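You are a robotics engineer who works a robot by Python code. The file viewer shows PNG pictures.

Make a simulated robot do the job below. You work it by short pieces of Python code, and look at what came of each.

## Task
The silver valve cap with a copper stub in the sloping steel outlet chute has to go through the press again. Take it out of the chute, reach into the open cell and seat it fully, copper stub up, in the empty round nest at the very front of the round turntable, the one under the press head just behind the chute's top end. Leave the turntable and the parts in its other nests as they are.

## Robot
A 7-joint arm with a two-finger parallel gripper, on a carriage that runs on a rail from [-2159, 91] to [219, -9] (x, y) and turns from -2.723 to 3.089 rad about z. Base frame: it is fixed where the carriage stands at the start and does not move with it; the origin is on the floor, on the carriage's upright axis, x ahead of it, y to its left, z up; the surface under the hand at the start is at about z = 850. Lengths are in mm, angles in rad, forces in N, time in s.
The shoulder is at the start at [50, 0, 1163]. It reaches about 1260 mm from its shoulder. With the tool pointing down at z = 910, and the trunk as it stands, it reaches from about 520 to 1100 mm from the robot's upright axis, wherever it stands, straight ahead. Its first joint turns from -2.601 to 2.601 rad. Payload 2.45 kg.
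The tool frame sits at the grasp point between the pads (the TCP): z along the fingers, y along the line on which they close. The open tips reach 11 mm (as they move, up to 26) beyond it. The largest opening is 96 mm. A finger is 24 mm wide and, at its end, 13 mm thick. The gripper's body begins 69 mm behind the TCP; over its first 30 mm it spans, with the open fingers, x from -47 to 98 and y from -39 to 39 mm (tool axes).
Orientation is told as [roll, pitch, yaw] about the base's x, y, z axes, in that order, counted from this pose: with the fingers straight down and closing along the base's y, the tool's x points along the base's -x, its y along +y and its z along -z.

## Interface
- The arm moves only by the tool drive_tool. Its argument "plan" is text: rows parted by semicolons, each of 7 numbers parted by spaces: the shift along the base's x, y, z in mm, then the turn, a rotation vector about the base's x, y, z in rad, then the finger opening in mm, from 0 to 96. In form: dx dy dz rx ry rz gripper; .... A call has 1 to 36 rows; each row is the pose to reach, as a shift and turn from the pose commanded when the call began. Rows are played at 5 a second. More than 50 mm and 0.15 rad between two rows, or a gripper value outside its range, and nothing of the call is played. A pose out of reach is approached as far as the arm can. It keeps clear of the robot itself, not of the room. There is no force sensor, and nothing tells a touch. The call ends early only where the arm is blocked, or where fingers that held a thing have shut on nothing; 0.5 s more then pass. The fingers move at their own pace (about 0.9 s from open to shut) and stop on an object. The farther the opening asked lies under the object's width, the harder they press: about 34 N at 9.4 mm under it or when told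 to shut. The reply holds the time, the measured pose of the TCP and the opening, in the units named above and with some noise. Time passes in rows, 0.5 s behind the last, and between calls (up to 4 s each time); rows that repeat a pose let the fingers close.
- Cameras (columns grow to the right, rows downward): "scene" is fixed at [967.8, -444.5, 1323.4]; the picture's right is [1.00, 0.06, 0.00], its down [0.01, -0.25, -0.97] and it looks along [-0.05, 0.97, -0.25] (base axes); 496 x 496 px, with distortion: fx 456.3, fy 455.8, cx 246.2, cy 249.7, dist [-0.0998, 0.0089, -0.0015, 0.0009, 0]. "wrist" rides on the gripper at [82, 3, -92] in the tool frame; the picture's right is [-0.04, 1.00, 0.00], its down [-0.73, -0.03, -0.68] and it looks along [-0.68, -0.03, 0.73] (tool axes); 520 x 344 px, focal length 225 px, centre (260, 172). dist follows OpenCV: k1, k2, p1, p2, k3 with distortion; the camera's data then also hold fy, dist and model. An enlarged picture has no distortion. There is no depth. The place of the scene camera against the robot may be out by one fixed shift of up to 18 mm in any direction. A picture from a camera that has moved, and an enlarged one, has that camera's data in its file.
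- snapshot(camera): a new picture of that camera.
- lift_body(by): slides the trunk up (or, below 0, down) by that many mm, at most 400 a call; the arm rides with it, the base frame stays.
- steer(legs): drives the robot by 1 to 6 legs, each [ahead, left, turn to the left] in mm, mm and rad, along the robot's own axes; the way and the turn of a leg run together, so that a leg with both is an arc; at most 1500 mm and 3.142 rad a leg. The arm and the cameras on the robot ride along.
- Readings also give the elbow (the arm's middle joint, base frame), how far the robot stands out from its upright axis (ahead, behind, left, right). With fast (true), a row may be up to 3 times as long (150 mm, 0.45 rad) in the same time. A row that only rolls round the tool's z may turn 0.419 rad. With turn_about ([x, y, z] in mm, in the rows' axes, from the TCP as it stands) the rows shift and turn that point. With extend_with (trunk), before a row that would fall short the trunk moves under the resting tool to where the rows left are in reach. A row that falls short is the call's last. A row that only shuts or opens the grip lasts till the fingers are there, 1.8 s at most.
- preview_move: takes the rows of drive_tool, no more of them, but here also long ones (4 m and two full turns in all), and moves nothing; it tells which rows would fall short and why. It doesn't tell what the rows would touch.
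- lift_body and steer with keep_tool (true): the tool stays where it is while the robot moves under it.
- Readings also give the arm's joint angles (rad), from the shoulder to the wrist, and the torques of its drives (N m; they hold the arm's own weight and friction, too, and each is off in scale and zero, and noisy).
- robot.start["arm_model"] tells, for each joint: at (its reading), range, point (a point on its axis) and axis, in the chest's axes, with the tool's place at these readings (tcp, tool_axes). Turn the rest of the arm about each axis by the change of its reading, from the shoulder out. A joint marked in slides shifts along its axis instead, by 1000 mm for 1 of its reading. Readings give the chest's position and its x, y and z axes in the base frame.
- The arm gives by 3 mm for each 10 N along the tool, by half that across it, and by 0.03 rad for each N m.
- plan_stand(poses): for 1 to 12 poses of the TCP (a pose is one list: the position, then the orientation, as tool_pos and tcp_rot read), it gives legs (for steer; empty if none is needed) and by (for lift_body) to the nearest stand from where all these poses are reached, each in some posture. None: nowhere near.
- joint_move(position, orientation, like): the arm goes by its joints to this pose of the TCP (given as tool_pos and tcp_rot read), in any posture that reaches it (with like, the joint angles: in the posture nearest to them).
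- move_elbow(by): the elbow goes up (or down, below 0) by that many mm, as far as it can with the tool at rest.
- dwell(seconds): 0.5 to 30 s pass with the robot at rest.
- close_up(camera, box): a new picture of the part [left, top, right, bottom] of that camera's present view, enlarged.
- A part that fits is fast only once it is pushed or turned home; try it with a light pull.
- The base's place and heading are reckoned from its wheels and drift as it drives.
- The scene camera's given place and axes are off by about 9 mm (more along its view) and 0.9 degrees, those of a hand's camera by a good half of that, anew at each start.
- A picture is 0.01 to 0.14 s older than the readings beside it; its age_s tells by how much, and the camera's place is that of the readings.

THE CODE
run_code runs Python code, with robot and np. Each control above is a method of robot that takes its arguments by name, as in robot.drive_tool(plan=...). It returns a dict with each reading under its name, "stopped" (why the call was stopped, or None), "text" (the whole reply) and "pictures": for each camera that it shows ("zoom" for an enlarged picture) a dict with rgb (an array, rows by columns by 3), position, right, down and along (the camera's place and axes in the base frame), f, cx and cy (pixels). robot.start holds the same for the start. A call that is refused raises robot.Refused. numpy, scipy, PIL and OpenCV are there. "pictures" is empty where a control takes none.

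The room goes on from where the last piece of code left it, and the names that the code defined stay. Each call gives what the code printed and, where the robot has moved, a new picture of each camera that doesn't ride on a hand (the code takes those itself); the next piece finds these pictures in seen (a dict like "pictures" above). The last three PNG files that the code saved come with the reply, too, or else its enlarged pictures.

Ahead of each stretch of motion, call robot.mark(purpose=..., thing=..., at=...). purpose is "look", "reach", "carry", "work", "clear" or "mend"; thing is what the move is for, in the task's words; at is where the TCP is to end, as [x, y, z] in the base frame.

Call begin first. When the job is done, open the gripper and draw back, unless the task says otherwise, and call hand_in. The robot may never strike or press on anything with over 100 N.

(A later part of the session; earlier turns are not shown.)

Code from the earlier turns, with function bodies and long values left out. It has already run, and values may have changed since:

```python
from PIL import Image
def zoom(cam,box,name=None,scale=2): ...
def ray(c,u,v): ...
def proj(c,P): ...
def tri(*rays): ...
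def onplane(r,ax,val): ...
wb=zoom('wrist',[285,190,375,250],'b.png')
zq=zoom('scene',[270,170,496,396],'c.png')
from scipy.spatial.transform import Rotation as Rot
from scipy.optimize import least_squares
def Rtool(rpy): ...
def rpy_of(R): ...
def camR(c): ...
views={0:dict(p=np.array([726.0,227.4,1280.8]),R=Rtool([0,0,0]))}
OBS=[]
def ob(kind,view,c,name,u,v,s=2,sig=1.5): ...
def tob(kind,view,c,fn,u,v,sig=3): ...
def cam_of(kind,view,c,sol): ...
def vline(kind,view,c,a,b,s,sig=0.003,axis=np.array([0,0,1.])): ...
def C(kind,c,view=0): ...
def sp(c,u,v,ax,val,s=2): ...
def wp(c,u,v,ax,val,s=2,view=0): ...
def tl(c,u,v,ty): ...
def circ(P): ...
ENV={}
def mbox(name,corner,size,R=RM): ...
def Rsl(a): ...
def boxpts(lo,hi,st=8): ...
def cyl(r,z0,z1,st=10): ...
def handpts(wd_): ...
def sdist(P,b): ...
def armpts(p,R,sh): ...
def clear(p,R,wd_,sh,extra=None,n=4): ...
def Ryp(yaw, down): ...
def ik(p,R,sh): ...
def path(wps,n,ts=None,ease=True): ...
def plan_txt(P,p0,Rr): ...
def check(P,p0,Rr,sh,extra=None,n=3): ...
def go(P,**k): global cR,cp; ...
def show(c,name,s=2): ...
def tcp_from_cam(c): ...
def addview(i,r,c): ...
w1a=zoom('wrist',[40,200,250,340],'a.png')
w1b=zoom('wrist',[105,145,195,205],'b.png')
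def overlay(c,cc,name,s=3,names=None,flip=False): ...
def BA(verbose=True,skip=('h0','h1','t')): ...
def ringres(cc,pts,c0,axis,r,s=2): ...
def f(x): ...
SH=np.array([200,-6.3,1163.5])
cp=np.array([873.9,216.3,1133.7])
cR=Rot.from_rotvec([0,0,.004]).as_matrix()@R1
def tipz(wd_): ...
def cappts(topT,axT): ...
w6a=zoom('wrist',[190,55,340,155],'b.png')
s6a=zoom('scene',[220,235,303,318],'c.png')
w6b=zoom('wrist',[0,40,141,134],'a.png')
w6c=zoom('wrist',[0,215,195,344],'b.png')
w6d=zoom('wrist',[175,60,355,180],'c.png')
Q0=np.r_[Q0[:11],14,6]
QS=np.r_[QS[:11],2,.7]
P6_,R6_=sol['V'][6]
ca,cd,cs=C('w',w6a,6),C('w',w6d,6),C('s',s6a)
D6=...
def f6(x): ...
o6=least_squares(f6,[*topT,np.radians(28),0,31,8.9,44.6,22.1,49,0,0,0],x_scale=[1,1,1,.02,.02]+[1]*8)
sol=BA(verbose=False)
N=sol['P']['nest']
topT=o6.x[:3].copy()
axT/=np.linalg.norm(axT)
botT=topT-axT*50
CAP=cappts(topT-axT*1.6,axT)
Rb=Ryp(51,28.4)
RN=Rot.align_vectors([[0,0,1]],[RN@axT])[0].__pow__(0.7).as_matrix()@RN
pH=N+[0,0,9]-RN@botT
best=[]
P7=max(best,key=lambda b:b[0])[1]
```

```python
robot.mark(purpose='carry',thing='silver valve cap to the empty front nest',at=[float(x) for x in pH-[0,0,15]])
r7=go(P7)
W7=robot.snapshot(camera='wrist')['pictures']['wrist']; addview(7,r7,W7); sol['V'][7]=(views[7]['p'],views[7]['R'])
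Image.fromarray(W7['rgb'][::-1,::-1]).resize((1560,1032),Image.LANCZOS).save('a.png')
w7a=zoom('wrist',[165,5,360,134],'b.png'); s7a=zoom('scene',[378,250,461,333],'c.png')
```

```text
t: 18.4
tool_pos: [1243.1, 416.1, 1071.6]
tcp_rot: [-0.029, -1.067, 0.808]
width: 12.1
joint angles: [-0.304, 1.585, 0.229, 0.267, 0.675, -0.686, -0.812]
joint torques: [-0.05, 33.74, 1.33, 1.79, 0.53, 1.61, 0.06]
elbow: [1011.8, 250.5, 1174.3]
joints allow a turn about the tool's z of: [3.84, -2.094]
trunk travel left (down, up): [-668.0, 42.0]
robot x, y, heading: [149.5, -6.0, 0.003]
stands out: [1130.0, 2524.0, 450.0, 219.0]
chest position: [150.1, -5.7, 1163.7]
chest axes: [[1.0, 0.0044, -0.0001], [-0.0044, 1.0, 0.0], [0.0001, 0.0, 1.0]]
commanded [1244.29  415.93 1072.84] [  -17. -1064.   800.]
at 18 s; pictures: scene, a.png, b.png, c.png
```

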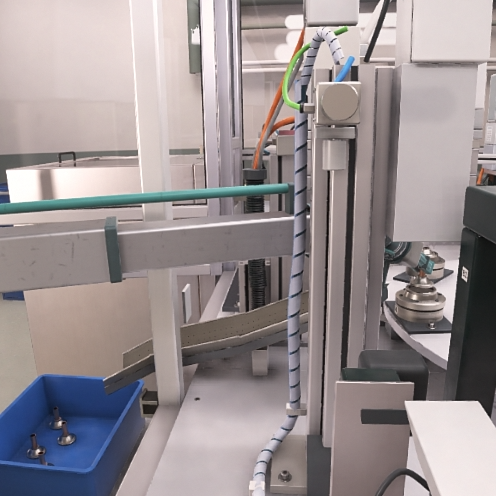

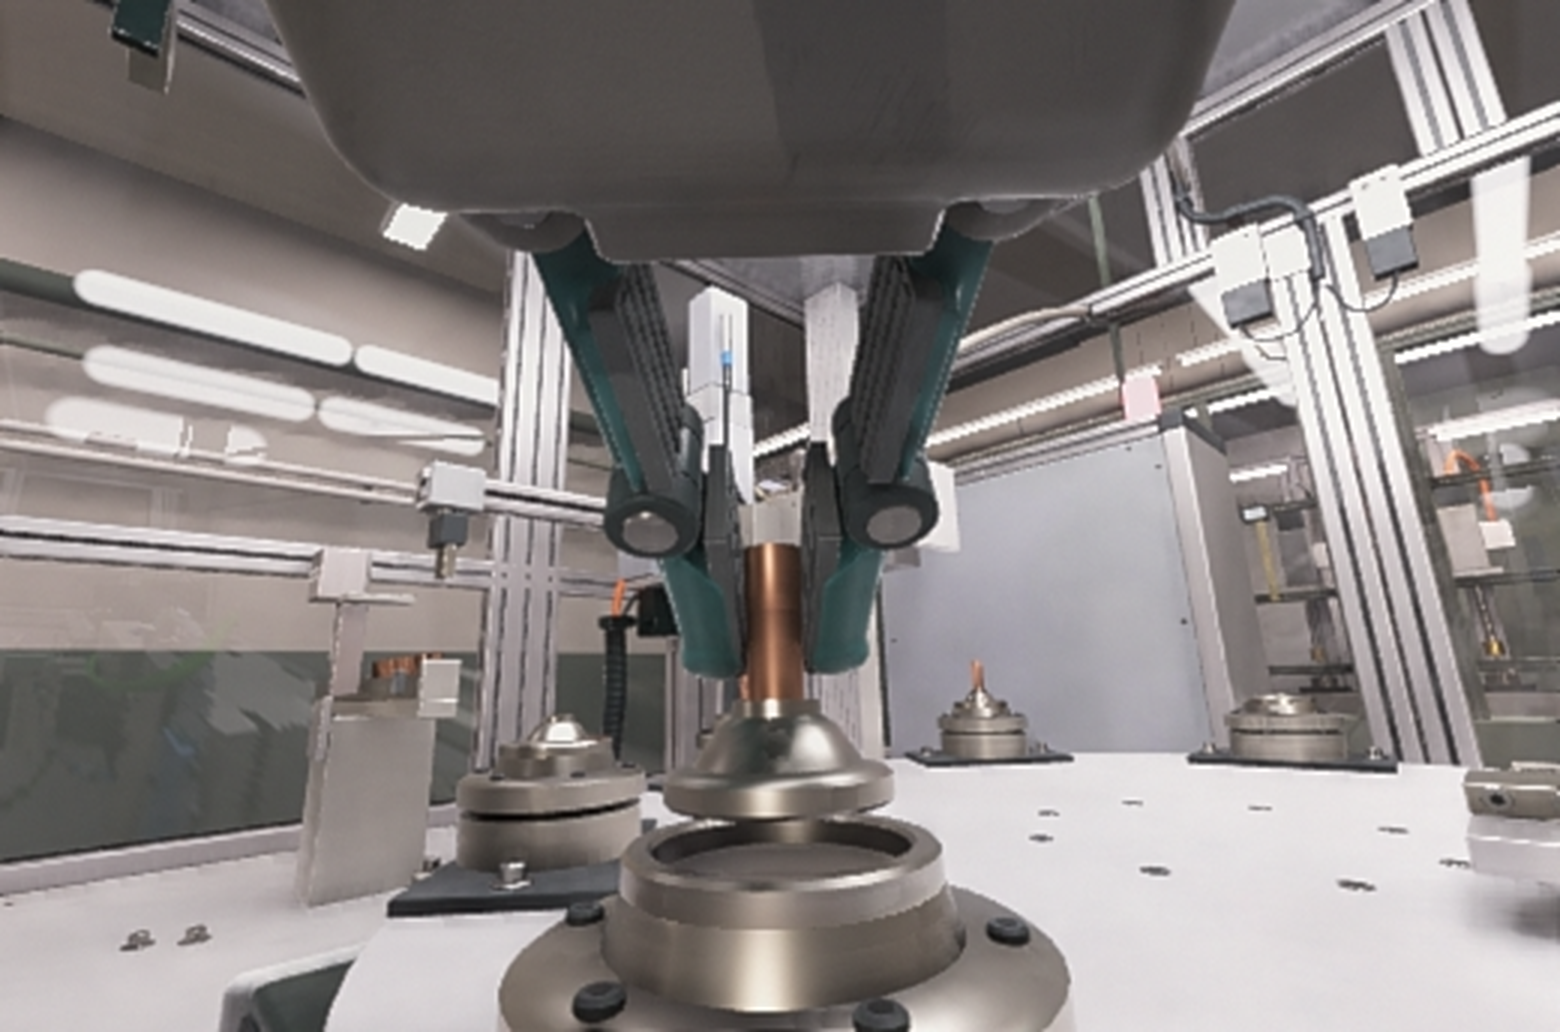

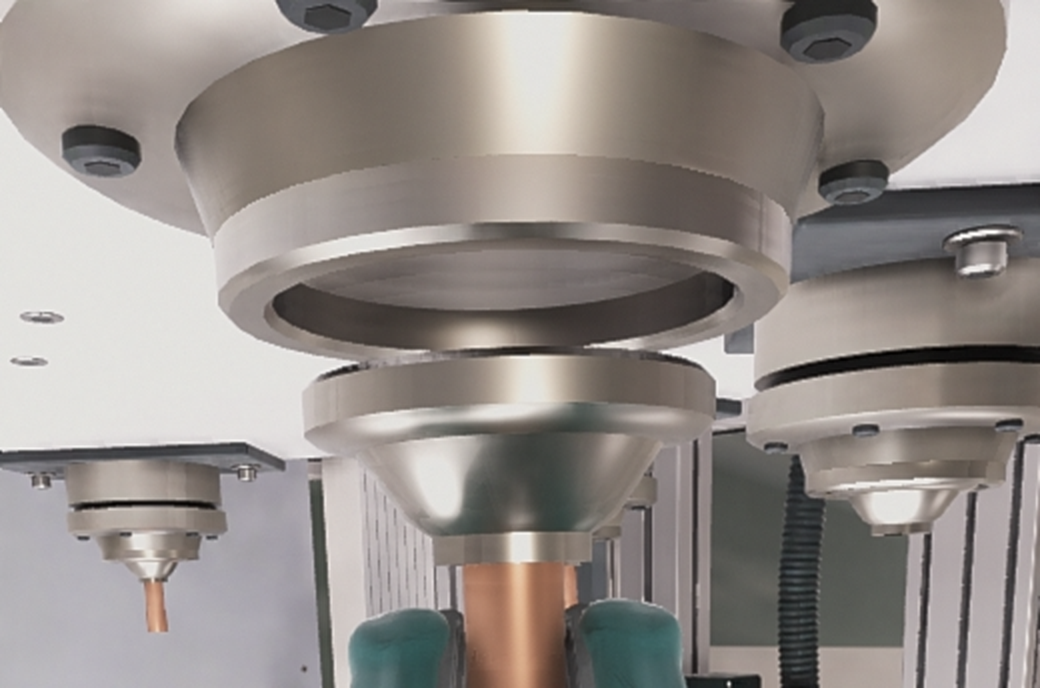

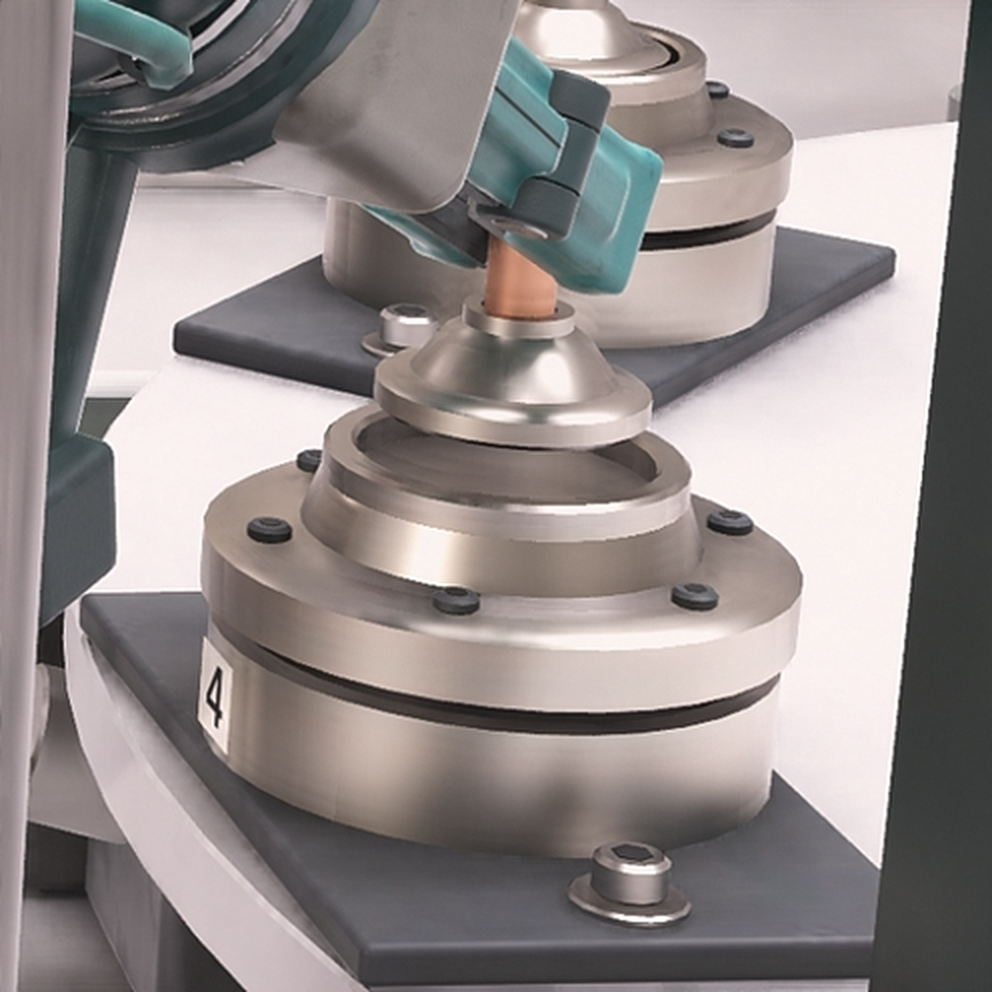

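```python
for n,a in dict(scrA=(826,48),scrB=(324,16),scrC=(102,166),scrD=(852,196)).items(): ob('w',7,w7a,n,*a,sig=2)
for n,a in dict(scrA=(269,523),scrB=(457,594),scrC=(695,590),bolt4=(632,853)).items(): ob('s',0,s7a,n,*a,sig=2)
OBS[:]=[o for o in OBS if not (o[5]=='nest' and o[1]==0 and o[0]=='w') and not (isinstance(o[5],str) and o[5].startswith('scr') and o[2] is zq)]
ob('w',7,w7a,'collar7',514,563,sig=2); ob('s',0,s7a,'collar7',519,307,sig=2)
sol=BA(verbose=False); print({k:sol['P'][k] for k in ('nest','collar7','scrA','scrB','scrC','scrD')},sol['dv'][-1])
P7_,R7_=sol['V'][7]; print('cap bottom',P7_+R7_@botT,'axis',R7_@axT*1000,'collar',P7_+R7_@(topT-axT*31.56))
cw,cs=C('w',w7a,7),C('s',s7a)
DN=[(cw,'in',[(273,305),(300,280),(350,263),(420,248),(500,241),(580,243),(660,256),(715,275),(734,293),(715,312),(660,331),(600,340),(400,346),(340,338),(295,324)]),
(cw,'floor',[(335,292),(400,305),(500,310),(600,303),(670,287)]),
(cw,'out',[(219,297),(260,265),(340,240),(420,227),(500,221),(600,224),(700,238),(770,259),(787,280)]),
(cs,'in',[(357,440),(380,466),(440,491),(510,500),(580,501),(640,487),(657,467)]),(cs,'out',[(324,446),(350,476),(420,503),(500,515),(600,514),(670,495),(691,472)])]
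def fn(x):
    g=dict(out=(x[6],x[5]),floor=(x[4],x[3])); g['in']=(0,x[3])
    return np.concatenate([ringres(cc,np.array(p_,float),x[:3]-[0,0,g[k][0]],np.array([0,0,1.]),g[k][1]) for cc,k,p_ in DN])
on=least_squares(fn,[*N,24,6,29,0]); print(on.x,np.sqrt(np.mean(on.fun**2)))
```

```text
big w 0 pc4 [-0.51  3.21]
{'nest': array([1254.14,  424.02, 1020.59]), 'collar7': array([1254.47,  426.24, 1047.17]), 'scrA': array([1213.55,  422.51, 1008.74]), 'scrB': array([1235.19,  388.98, 1008.63]), 'scrC': array([1274.79,  390.69, 1008.67]), 'scrD': array([1231.72,  457.64, 1008.8 ])} [-0.49  0.17  0.22 -0.    0.   -0.  ]
cap bottom [1252.35  424.21 1028.55] axis [ -4.03  -2.79 999.99] collar [1252.28  424.16 1046.99]
[1253.57  424.69 1020.67   24.07    4.82   29.69    0.12] 2.015260448691286
at 18 s; pictures: none, as the robot has not moved
```

```python
P8=[(cp+np.array([.5,-.2,0])*min(1,(i+1)/2)+[0,0,-z],cR,0) for i,z in enumerate([2.5,6,9.5,12,13.7,14.7])]
robot.mark(purpose='carry',thing='silver valve cap, seated in the empty front nest',at=[float(x) for x in P8[-1][0]])
r8=go(P8)
W8=robot.snapshot(camera='wrist')['pictures']['wrist']; addview(8,r8,W8); sol['V'][8]=(views[8]['p'],views[8]['R']); print(views[8]['p'])
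w8a=zoom('wrist',[165,15,360,144],'b.png'); s8a=zoom('scene',[378,250,461,333],'c.png')
```

```text
t: 19.7
tool_pos: [1244.9, 415.7, 1060.2]
tcp_rot: [-0.028, -1.068, 0.809]
width: 12.1
joint angles: [-0.304, 1.571, 0.229, 0.267, 0.689, -0.674, -0.827]
joint torques: [0.03, 31.36, -0.85, 1.04, 0.47, 1.31, 0.14]
elbow: [1013.1, 252.8, 1161.8]
joints allow a turn about the tool's z of: [3.84, -2.094]
trunk travel left (down, up): [-668.0, 42.0]
robot x, y, heading: [149.6, -6.0, 0.003]
stands out: [1130.0, 2524.0, 451.0, 218.0]
chest position: [150.0, -5.7, 1163.8]
chest axes: [[1.0, 0.0044, 0.0], [-0.0044, 1.0, 0.0], [0.0, 0.0, 1.0]]
commanded [1244.79  415.73 1058.14] [  -17. -1064.   800.]
[1245.48  415.92 1059.61]
at 20 s; pictures: scene, b.png, c.png
```

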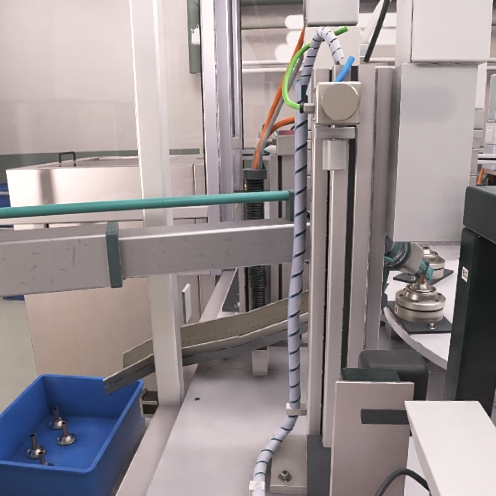

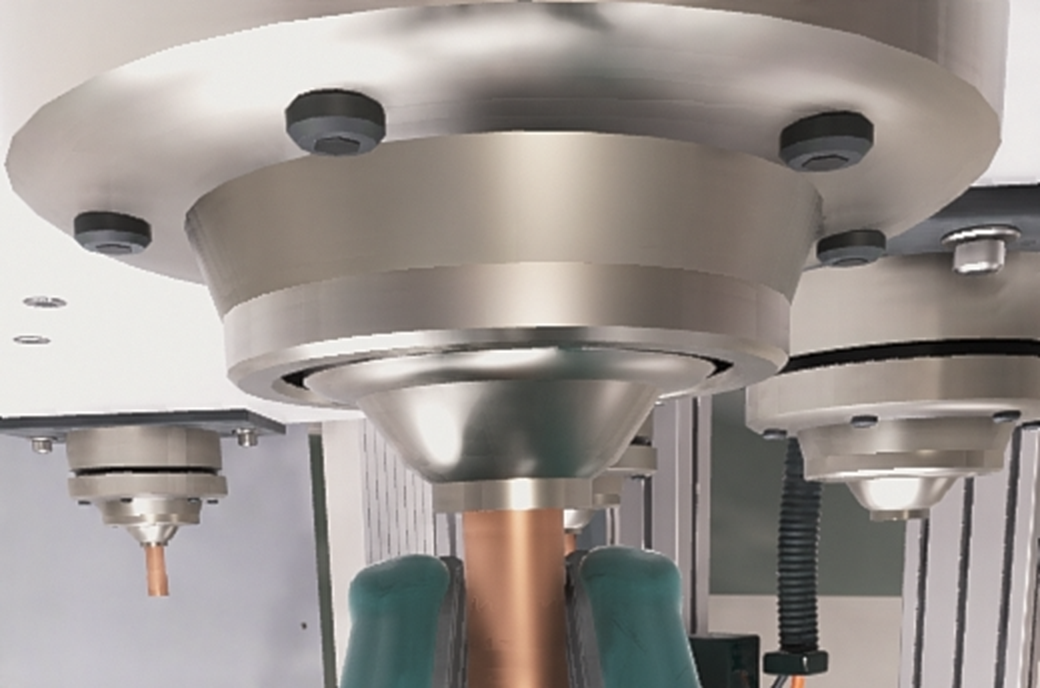

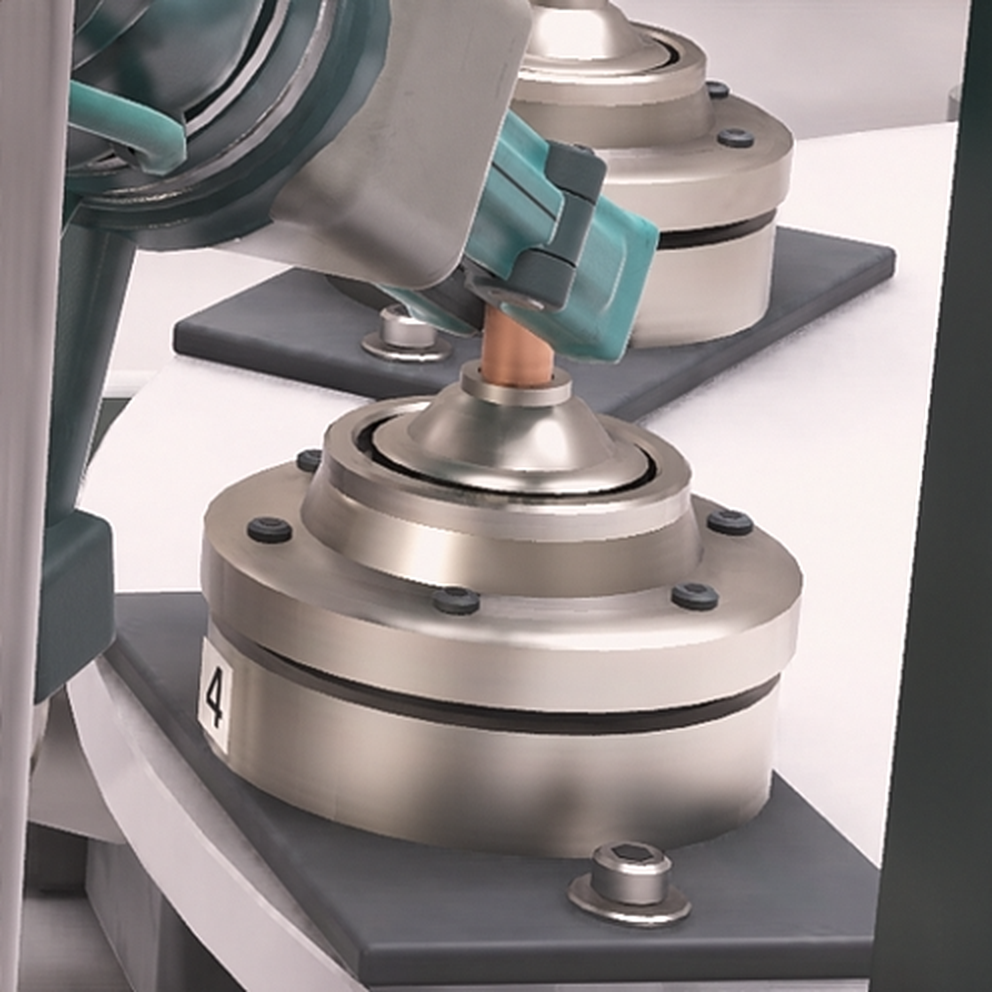

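```python
pOut=np.array([985,325,1092.])
robot.mark(purpose='clear',thing='silver valve cap, seated in the front nest',at=[float(x) for x in pOut])
r9=go([(cp,cR,36)])
w9a=zoom('wrist',[165,45,360,174],'b.png'); s9a=zoom('scene',[378,250,461,333],'c.png')
P10=path([(cp,cR,36),(cp+[-26,-24,17],cR,36),(np.array([1165,376,1088.]),Ryp(41,27),36),(pOut,Ryp(32,27),36)],14,ts=[0,.24,.45,1])
ENV['seated']=(np.array([1253.6,424.7,1043]),np.array([6.5,6.5,24]),Rot.from_rotvec([0,0,np.pi/4]).as_matrix())
check(P10,cp,cR,SH)
print(robot.preview_move(plan=plan_txt(P10,cp,cR))['text'])
```

```text
t: 20.5
tool_pos: [1245.2, 416.5, 1058.8]
tcp_rot: [-0.016, -1.063, 0.809]
width: 36.4
joint angles: [-0.302, 1.571, 0.229, 0.267, 0.695, -0.684, -0.833]
joint torques: [0.26, 32.51, 0.7, 1.8, 0.45, 1.39, 0.16]
elbow: [1016.3, 251.4, 1161.5]
joints allow a turn about the tool's z of: [3.84, -2.094]
trunk travel left (down, up): [-668.0, 42.0]
robot x, y, heading: [149.5, -6.0, 0.003]
stands out: [1138.0, 2524.0, 459.0, 219.0]
chest position: [150.1, -5.7, 1163.7]
chest axes: [[1.0, 0.0044, 0.0], [-0.0044, 1.0, 0.0], [0.0, 0.0, 1.0]]
commanded [1244.79  415.73 1058.14] [  -17. -1064.   800.]
[1243.  412. 1061.] 36 step 5 0.001 (952, 0.68, 0.69) [(9.6, 'finger', 'seated'), (17.0, 'finger', 'nestring'), (23.4, 'wrist', 'head')]
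[1239.  406. 1065.] 36 step 8 0.003 (947, 0.69, 0.69) [(8.6, 'finger', 'seated'), (20.8, 'finger', 'nestring'), (24.5, 'wrist', 'head')]
[1232.  400. 1069.] 36 step 11 0.003 (938, 0.7, 0.69) [(9.6, 'finger', 'seated'), (23.0, 'arm', 'cable'), (25.4, 'finger', 'nestring')]
[1220.  393. 1074.] 36 step 14 0.005 (925, 0.7, 0.69) [(16.5, 'finger', 'seated'), (20.5, 'arm', 'cable'), (28.3, 'arm', 'column')]
[1203.  386. 1081.] 36 step 19 0.024 (904, 0.69, 0.68) [(21.3, 'arm', 'cable'), (29.0, 'cam', 'c2R'), (29.1, 'arm', 'column')]
[1178.  379. 1087.] 36 step 27 0.038 (874, 0.65, 0.66) [(22.8, 'cam', 'c2R'), (26.3, 'arm', 'cable'), (26.8, 'wrist', 'column')]
[1151.  372. 1089.] 36 step 28 0.038 (842, 0.62, 0.63) [(22.9, 'wrist', 'column'), (26.5, 'wrist', 'cable'), (31.9, 'cam', 'c2R')]
[1123.  364. 1090.] 36 step 29 0.031 (810, 0.6, 0.59) [(21.3, 'wrist', 'cable'), (27.2, 'wrist', 'column'), (38.9, 'arm', 'cable')]
[1094.  356. 1091.] 36 step 30 0.026 (779, 0.58, 0.54) [(23.7, 'wrist', 'cable'), (41.8, 'wrist', 'column'), (44.5, 'box', 'head')]
[1066.  348. 1091.] 36 step 29 0.023 (749, 0.57, 0.5) [(36.7, 'wrist', 'cable'), (42.2, 'finger', 'c2R'), (45.8, 'arm', 'post')]
[1040.  340. 1092.] 36 step 27 0.02 (721, 0.56, 0.45) [(40.1, 'finger', 'c2R'), (41.0, 'arm', 'post'), (49.1, 'box', 'head')]
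[1017.  334. 1092.] 36 step 24 0.017 (696, 0.56, 0.41) [(29.5, 'wrist', 'post'), (36.4, 'arm', 'post'), (49.3, 'finger', 'c2R')]
[ 998.  329. 1092.] 36 step 20 0.014 (676, 0.55, 0.38) [(18.6, 'wrist', 'post'), (33.4, 'arm', 'post'), (45.6, 'body', 'post')]
[ 985.  325. 1092.] 36 step 13 0.01 (663, 0.55, 0.36) [(11.7, 'wrist', 'post'), (35.8, 'arm', 'post'), (35.9, 'body', 'post')]
every row is in reach
at 21 s; pictures: scene, b.png, c.png
```

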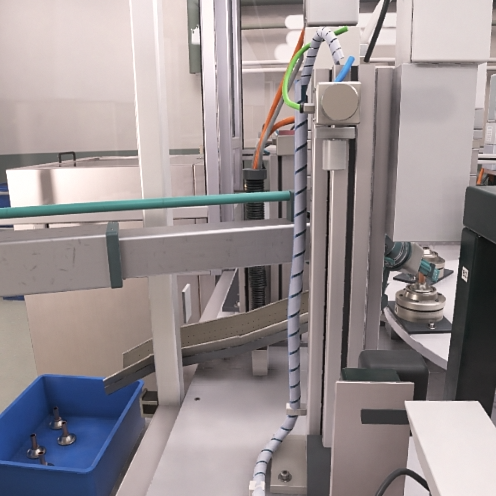

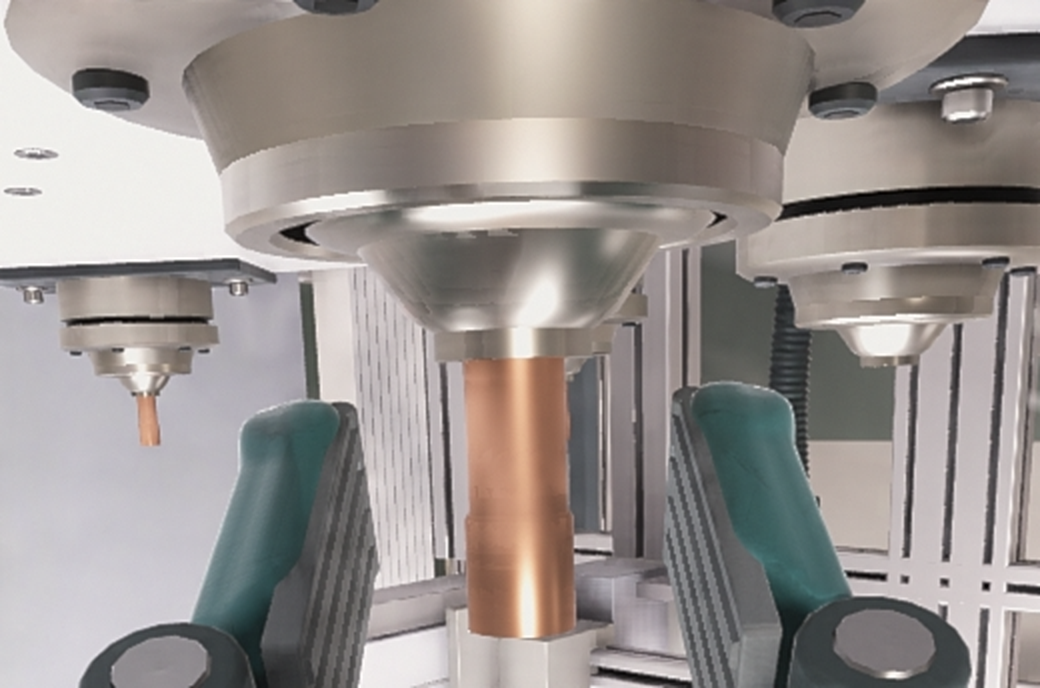

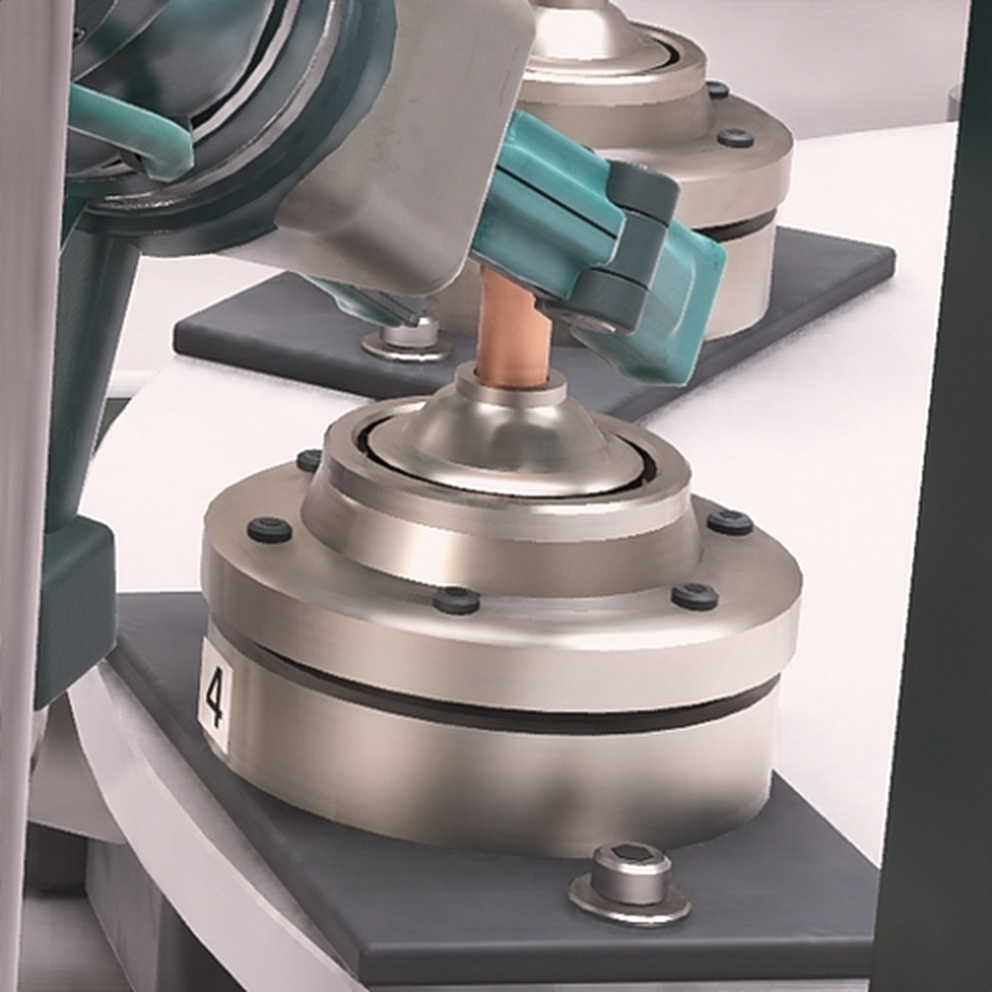

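```python
pOut=np.array([990,308,1095.])
P10=path([(cp,cR,36),(cp+[-26,-23,17],cR,44),(np.array([1165,377,1088.]),Ryp(40,27),70),(pOut,Ryp(30,27),96)],14,ts=[0,.24,.45,1])
cl=[clear(p,R,g,SH)[0] for p,R,g in P10]; print(cl); assert min(c[0] for c in cl)>7 and min(c[0] for c in cl[4:])>14
robot.mark(purpose='clear',thing='silver valve cap, seated in the front nest',at=[float(x) for x in pOut])
r10=go(P10)
W10=robot.snapshot(camera='wrist')['pictures']['wrist']
Image.fromarray(W10['rgb'][::-1,::-1]).resize((1560,1032),Image.LANCZOS).save('a.png')
s10=zoom('scene',[370,235,470,335],'c.png')
zq2=zoom('scene',[270,170,496,396]); Image.fromarray(np.clip(np.abs(zq2['rgb'].astype(int)-zq['rgb'])*3,0,255).astype(np.uint8)).save('b.png')
```

```text
[(10.3, 'finger', 'seated'), (10.4, 'finger', 'seated'), (12.7, 'finger', 'seated'), (18.5, 'finger', 'seated'), (23.1, 'arm', 'cable'), (20.5, 'cam', 'c2R'), (26.6, 'wrist', 'column'), (24.4, 'wrist', 'cable'), (24.5, 'wrist', 'cable'), (36.3, 'wrist', 'cable'), (44.5, 'arm', 'post'), (34.7, 'wrist', 'post'), (27.2, 'wrist', 'post'), (21.5, 'wrist', 'post')]
t: 23.8
tool_pos: [988.6, 308.2, 1095.0]
tcp_rot: [-0.007, -1.1, 0.532]
width: 95.3
joint angles: [-0.332, 1.616, 0.082, 0.117, 0.328, -0.548, -0.374]
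joint torques: [0.83, 22.7, 2.97, 2.87, 0.0, 1.61, 0.17]
elbow: [728.6, 181.1, 1188.8]
joints allow a turn about the tool's z of: [3.316, -2.618]
trunk travel left (down, up): [-668.0, 42.0]
robot x, y, heading: [149.5, -6.0, 0.003]
stands out: [882.0, 2524.0, 370.0, 219.0]
chest position: [150.0, -5.7, 1163.7]
chest axes: [[1.0, 0.0044, 0.0], [-0.0044, 1.0, 0.0], [0.0, 0.0, 1.0]]
commanded [ 990.  308. 1095.] [    0. -1100.   524.]
at 24 s; pictures: scene, a.png, c.png, b.png
```

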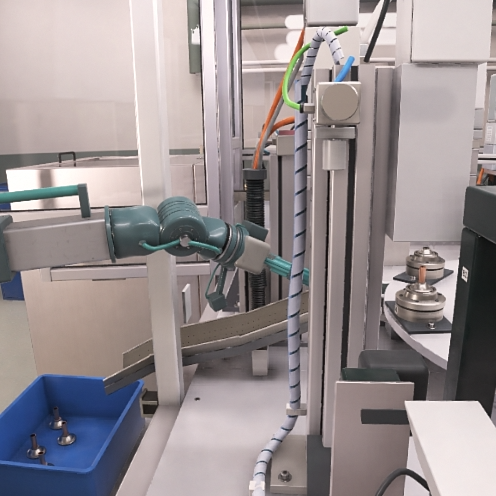

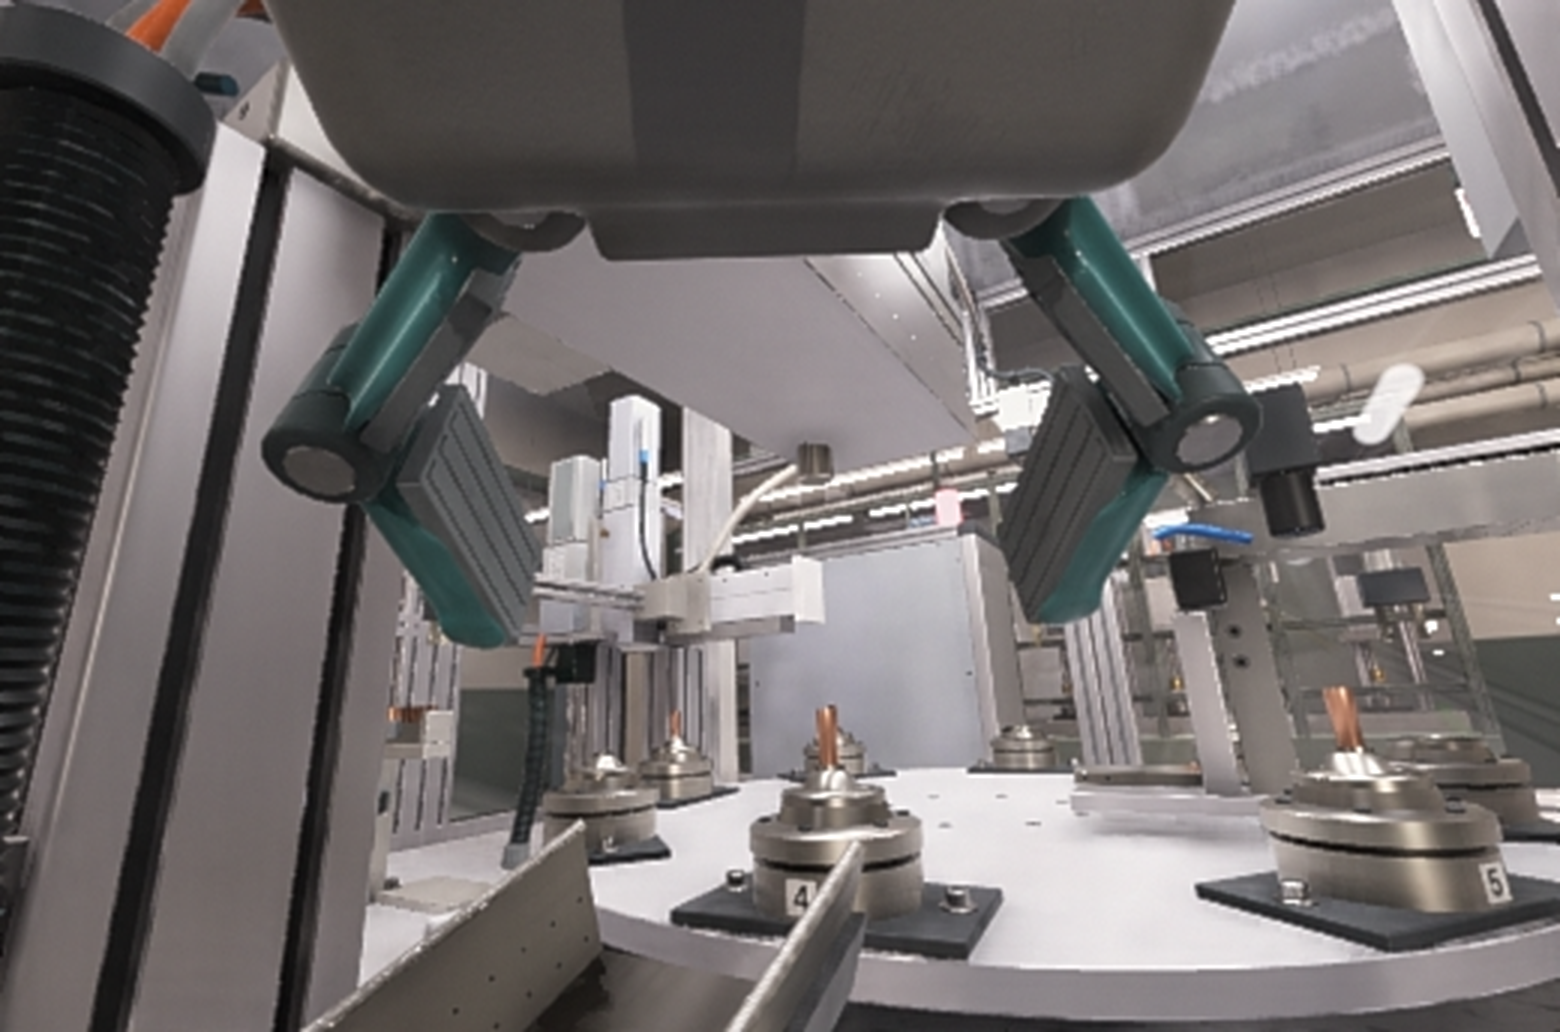

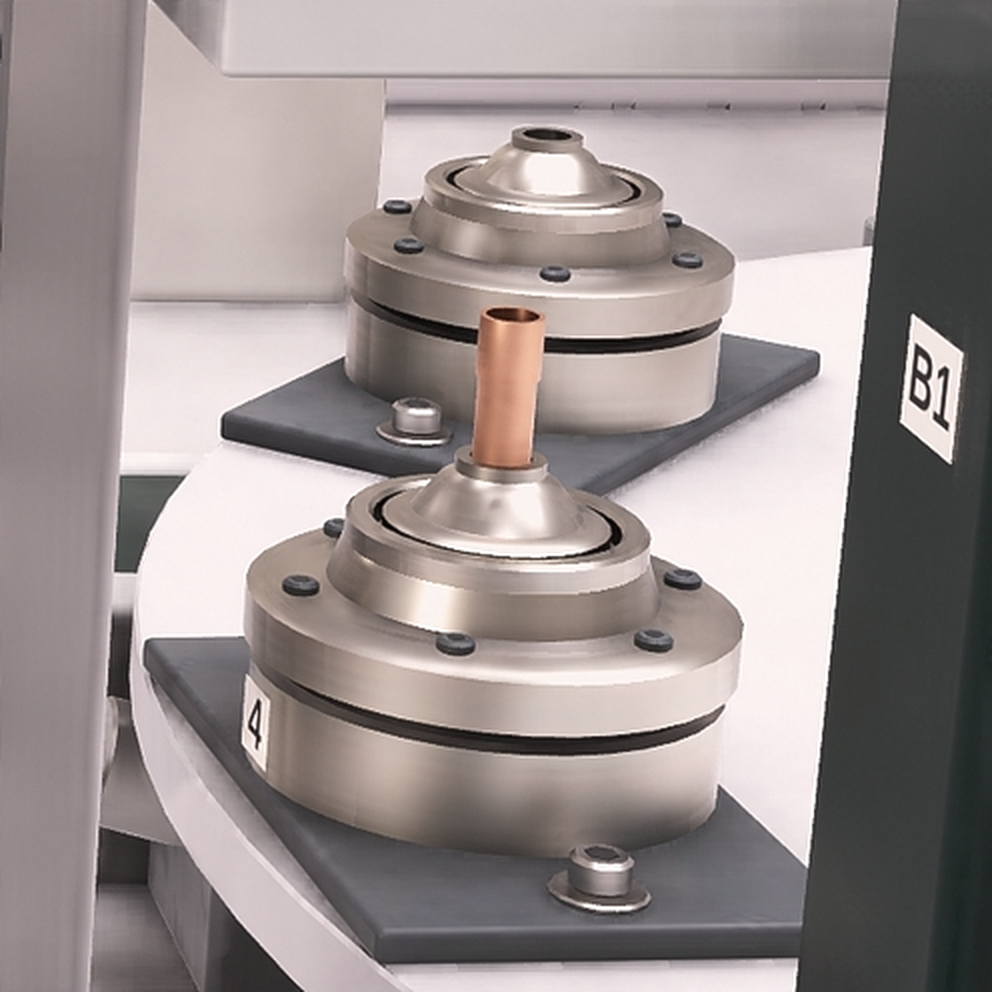

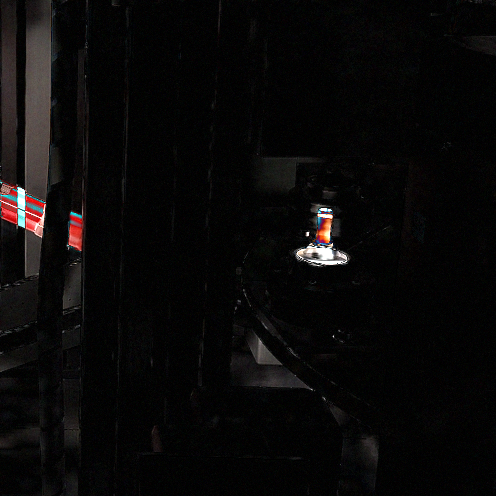

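Request:
hand_in()

```text
Handed in.
```

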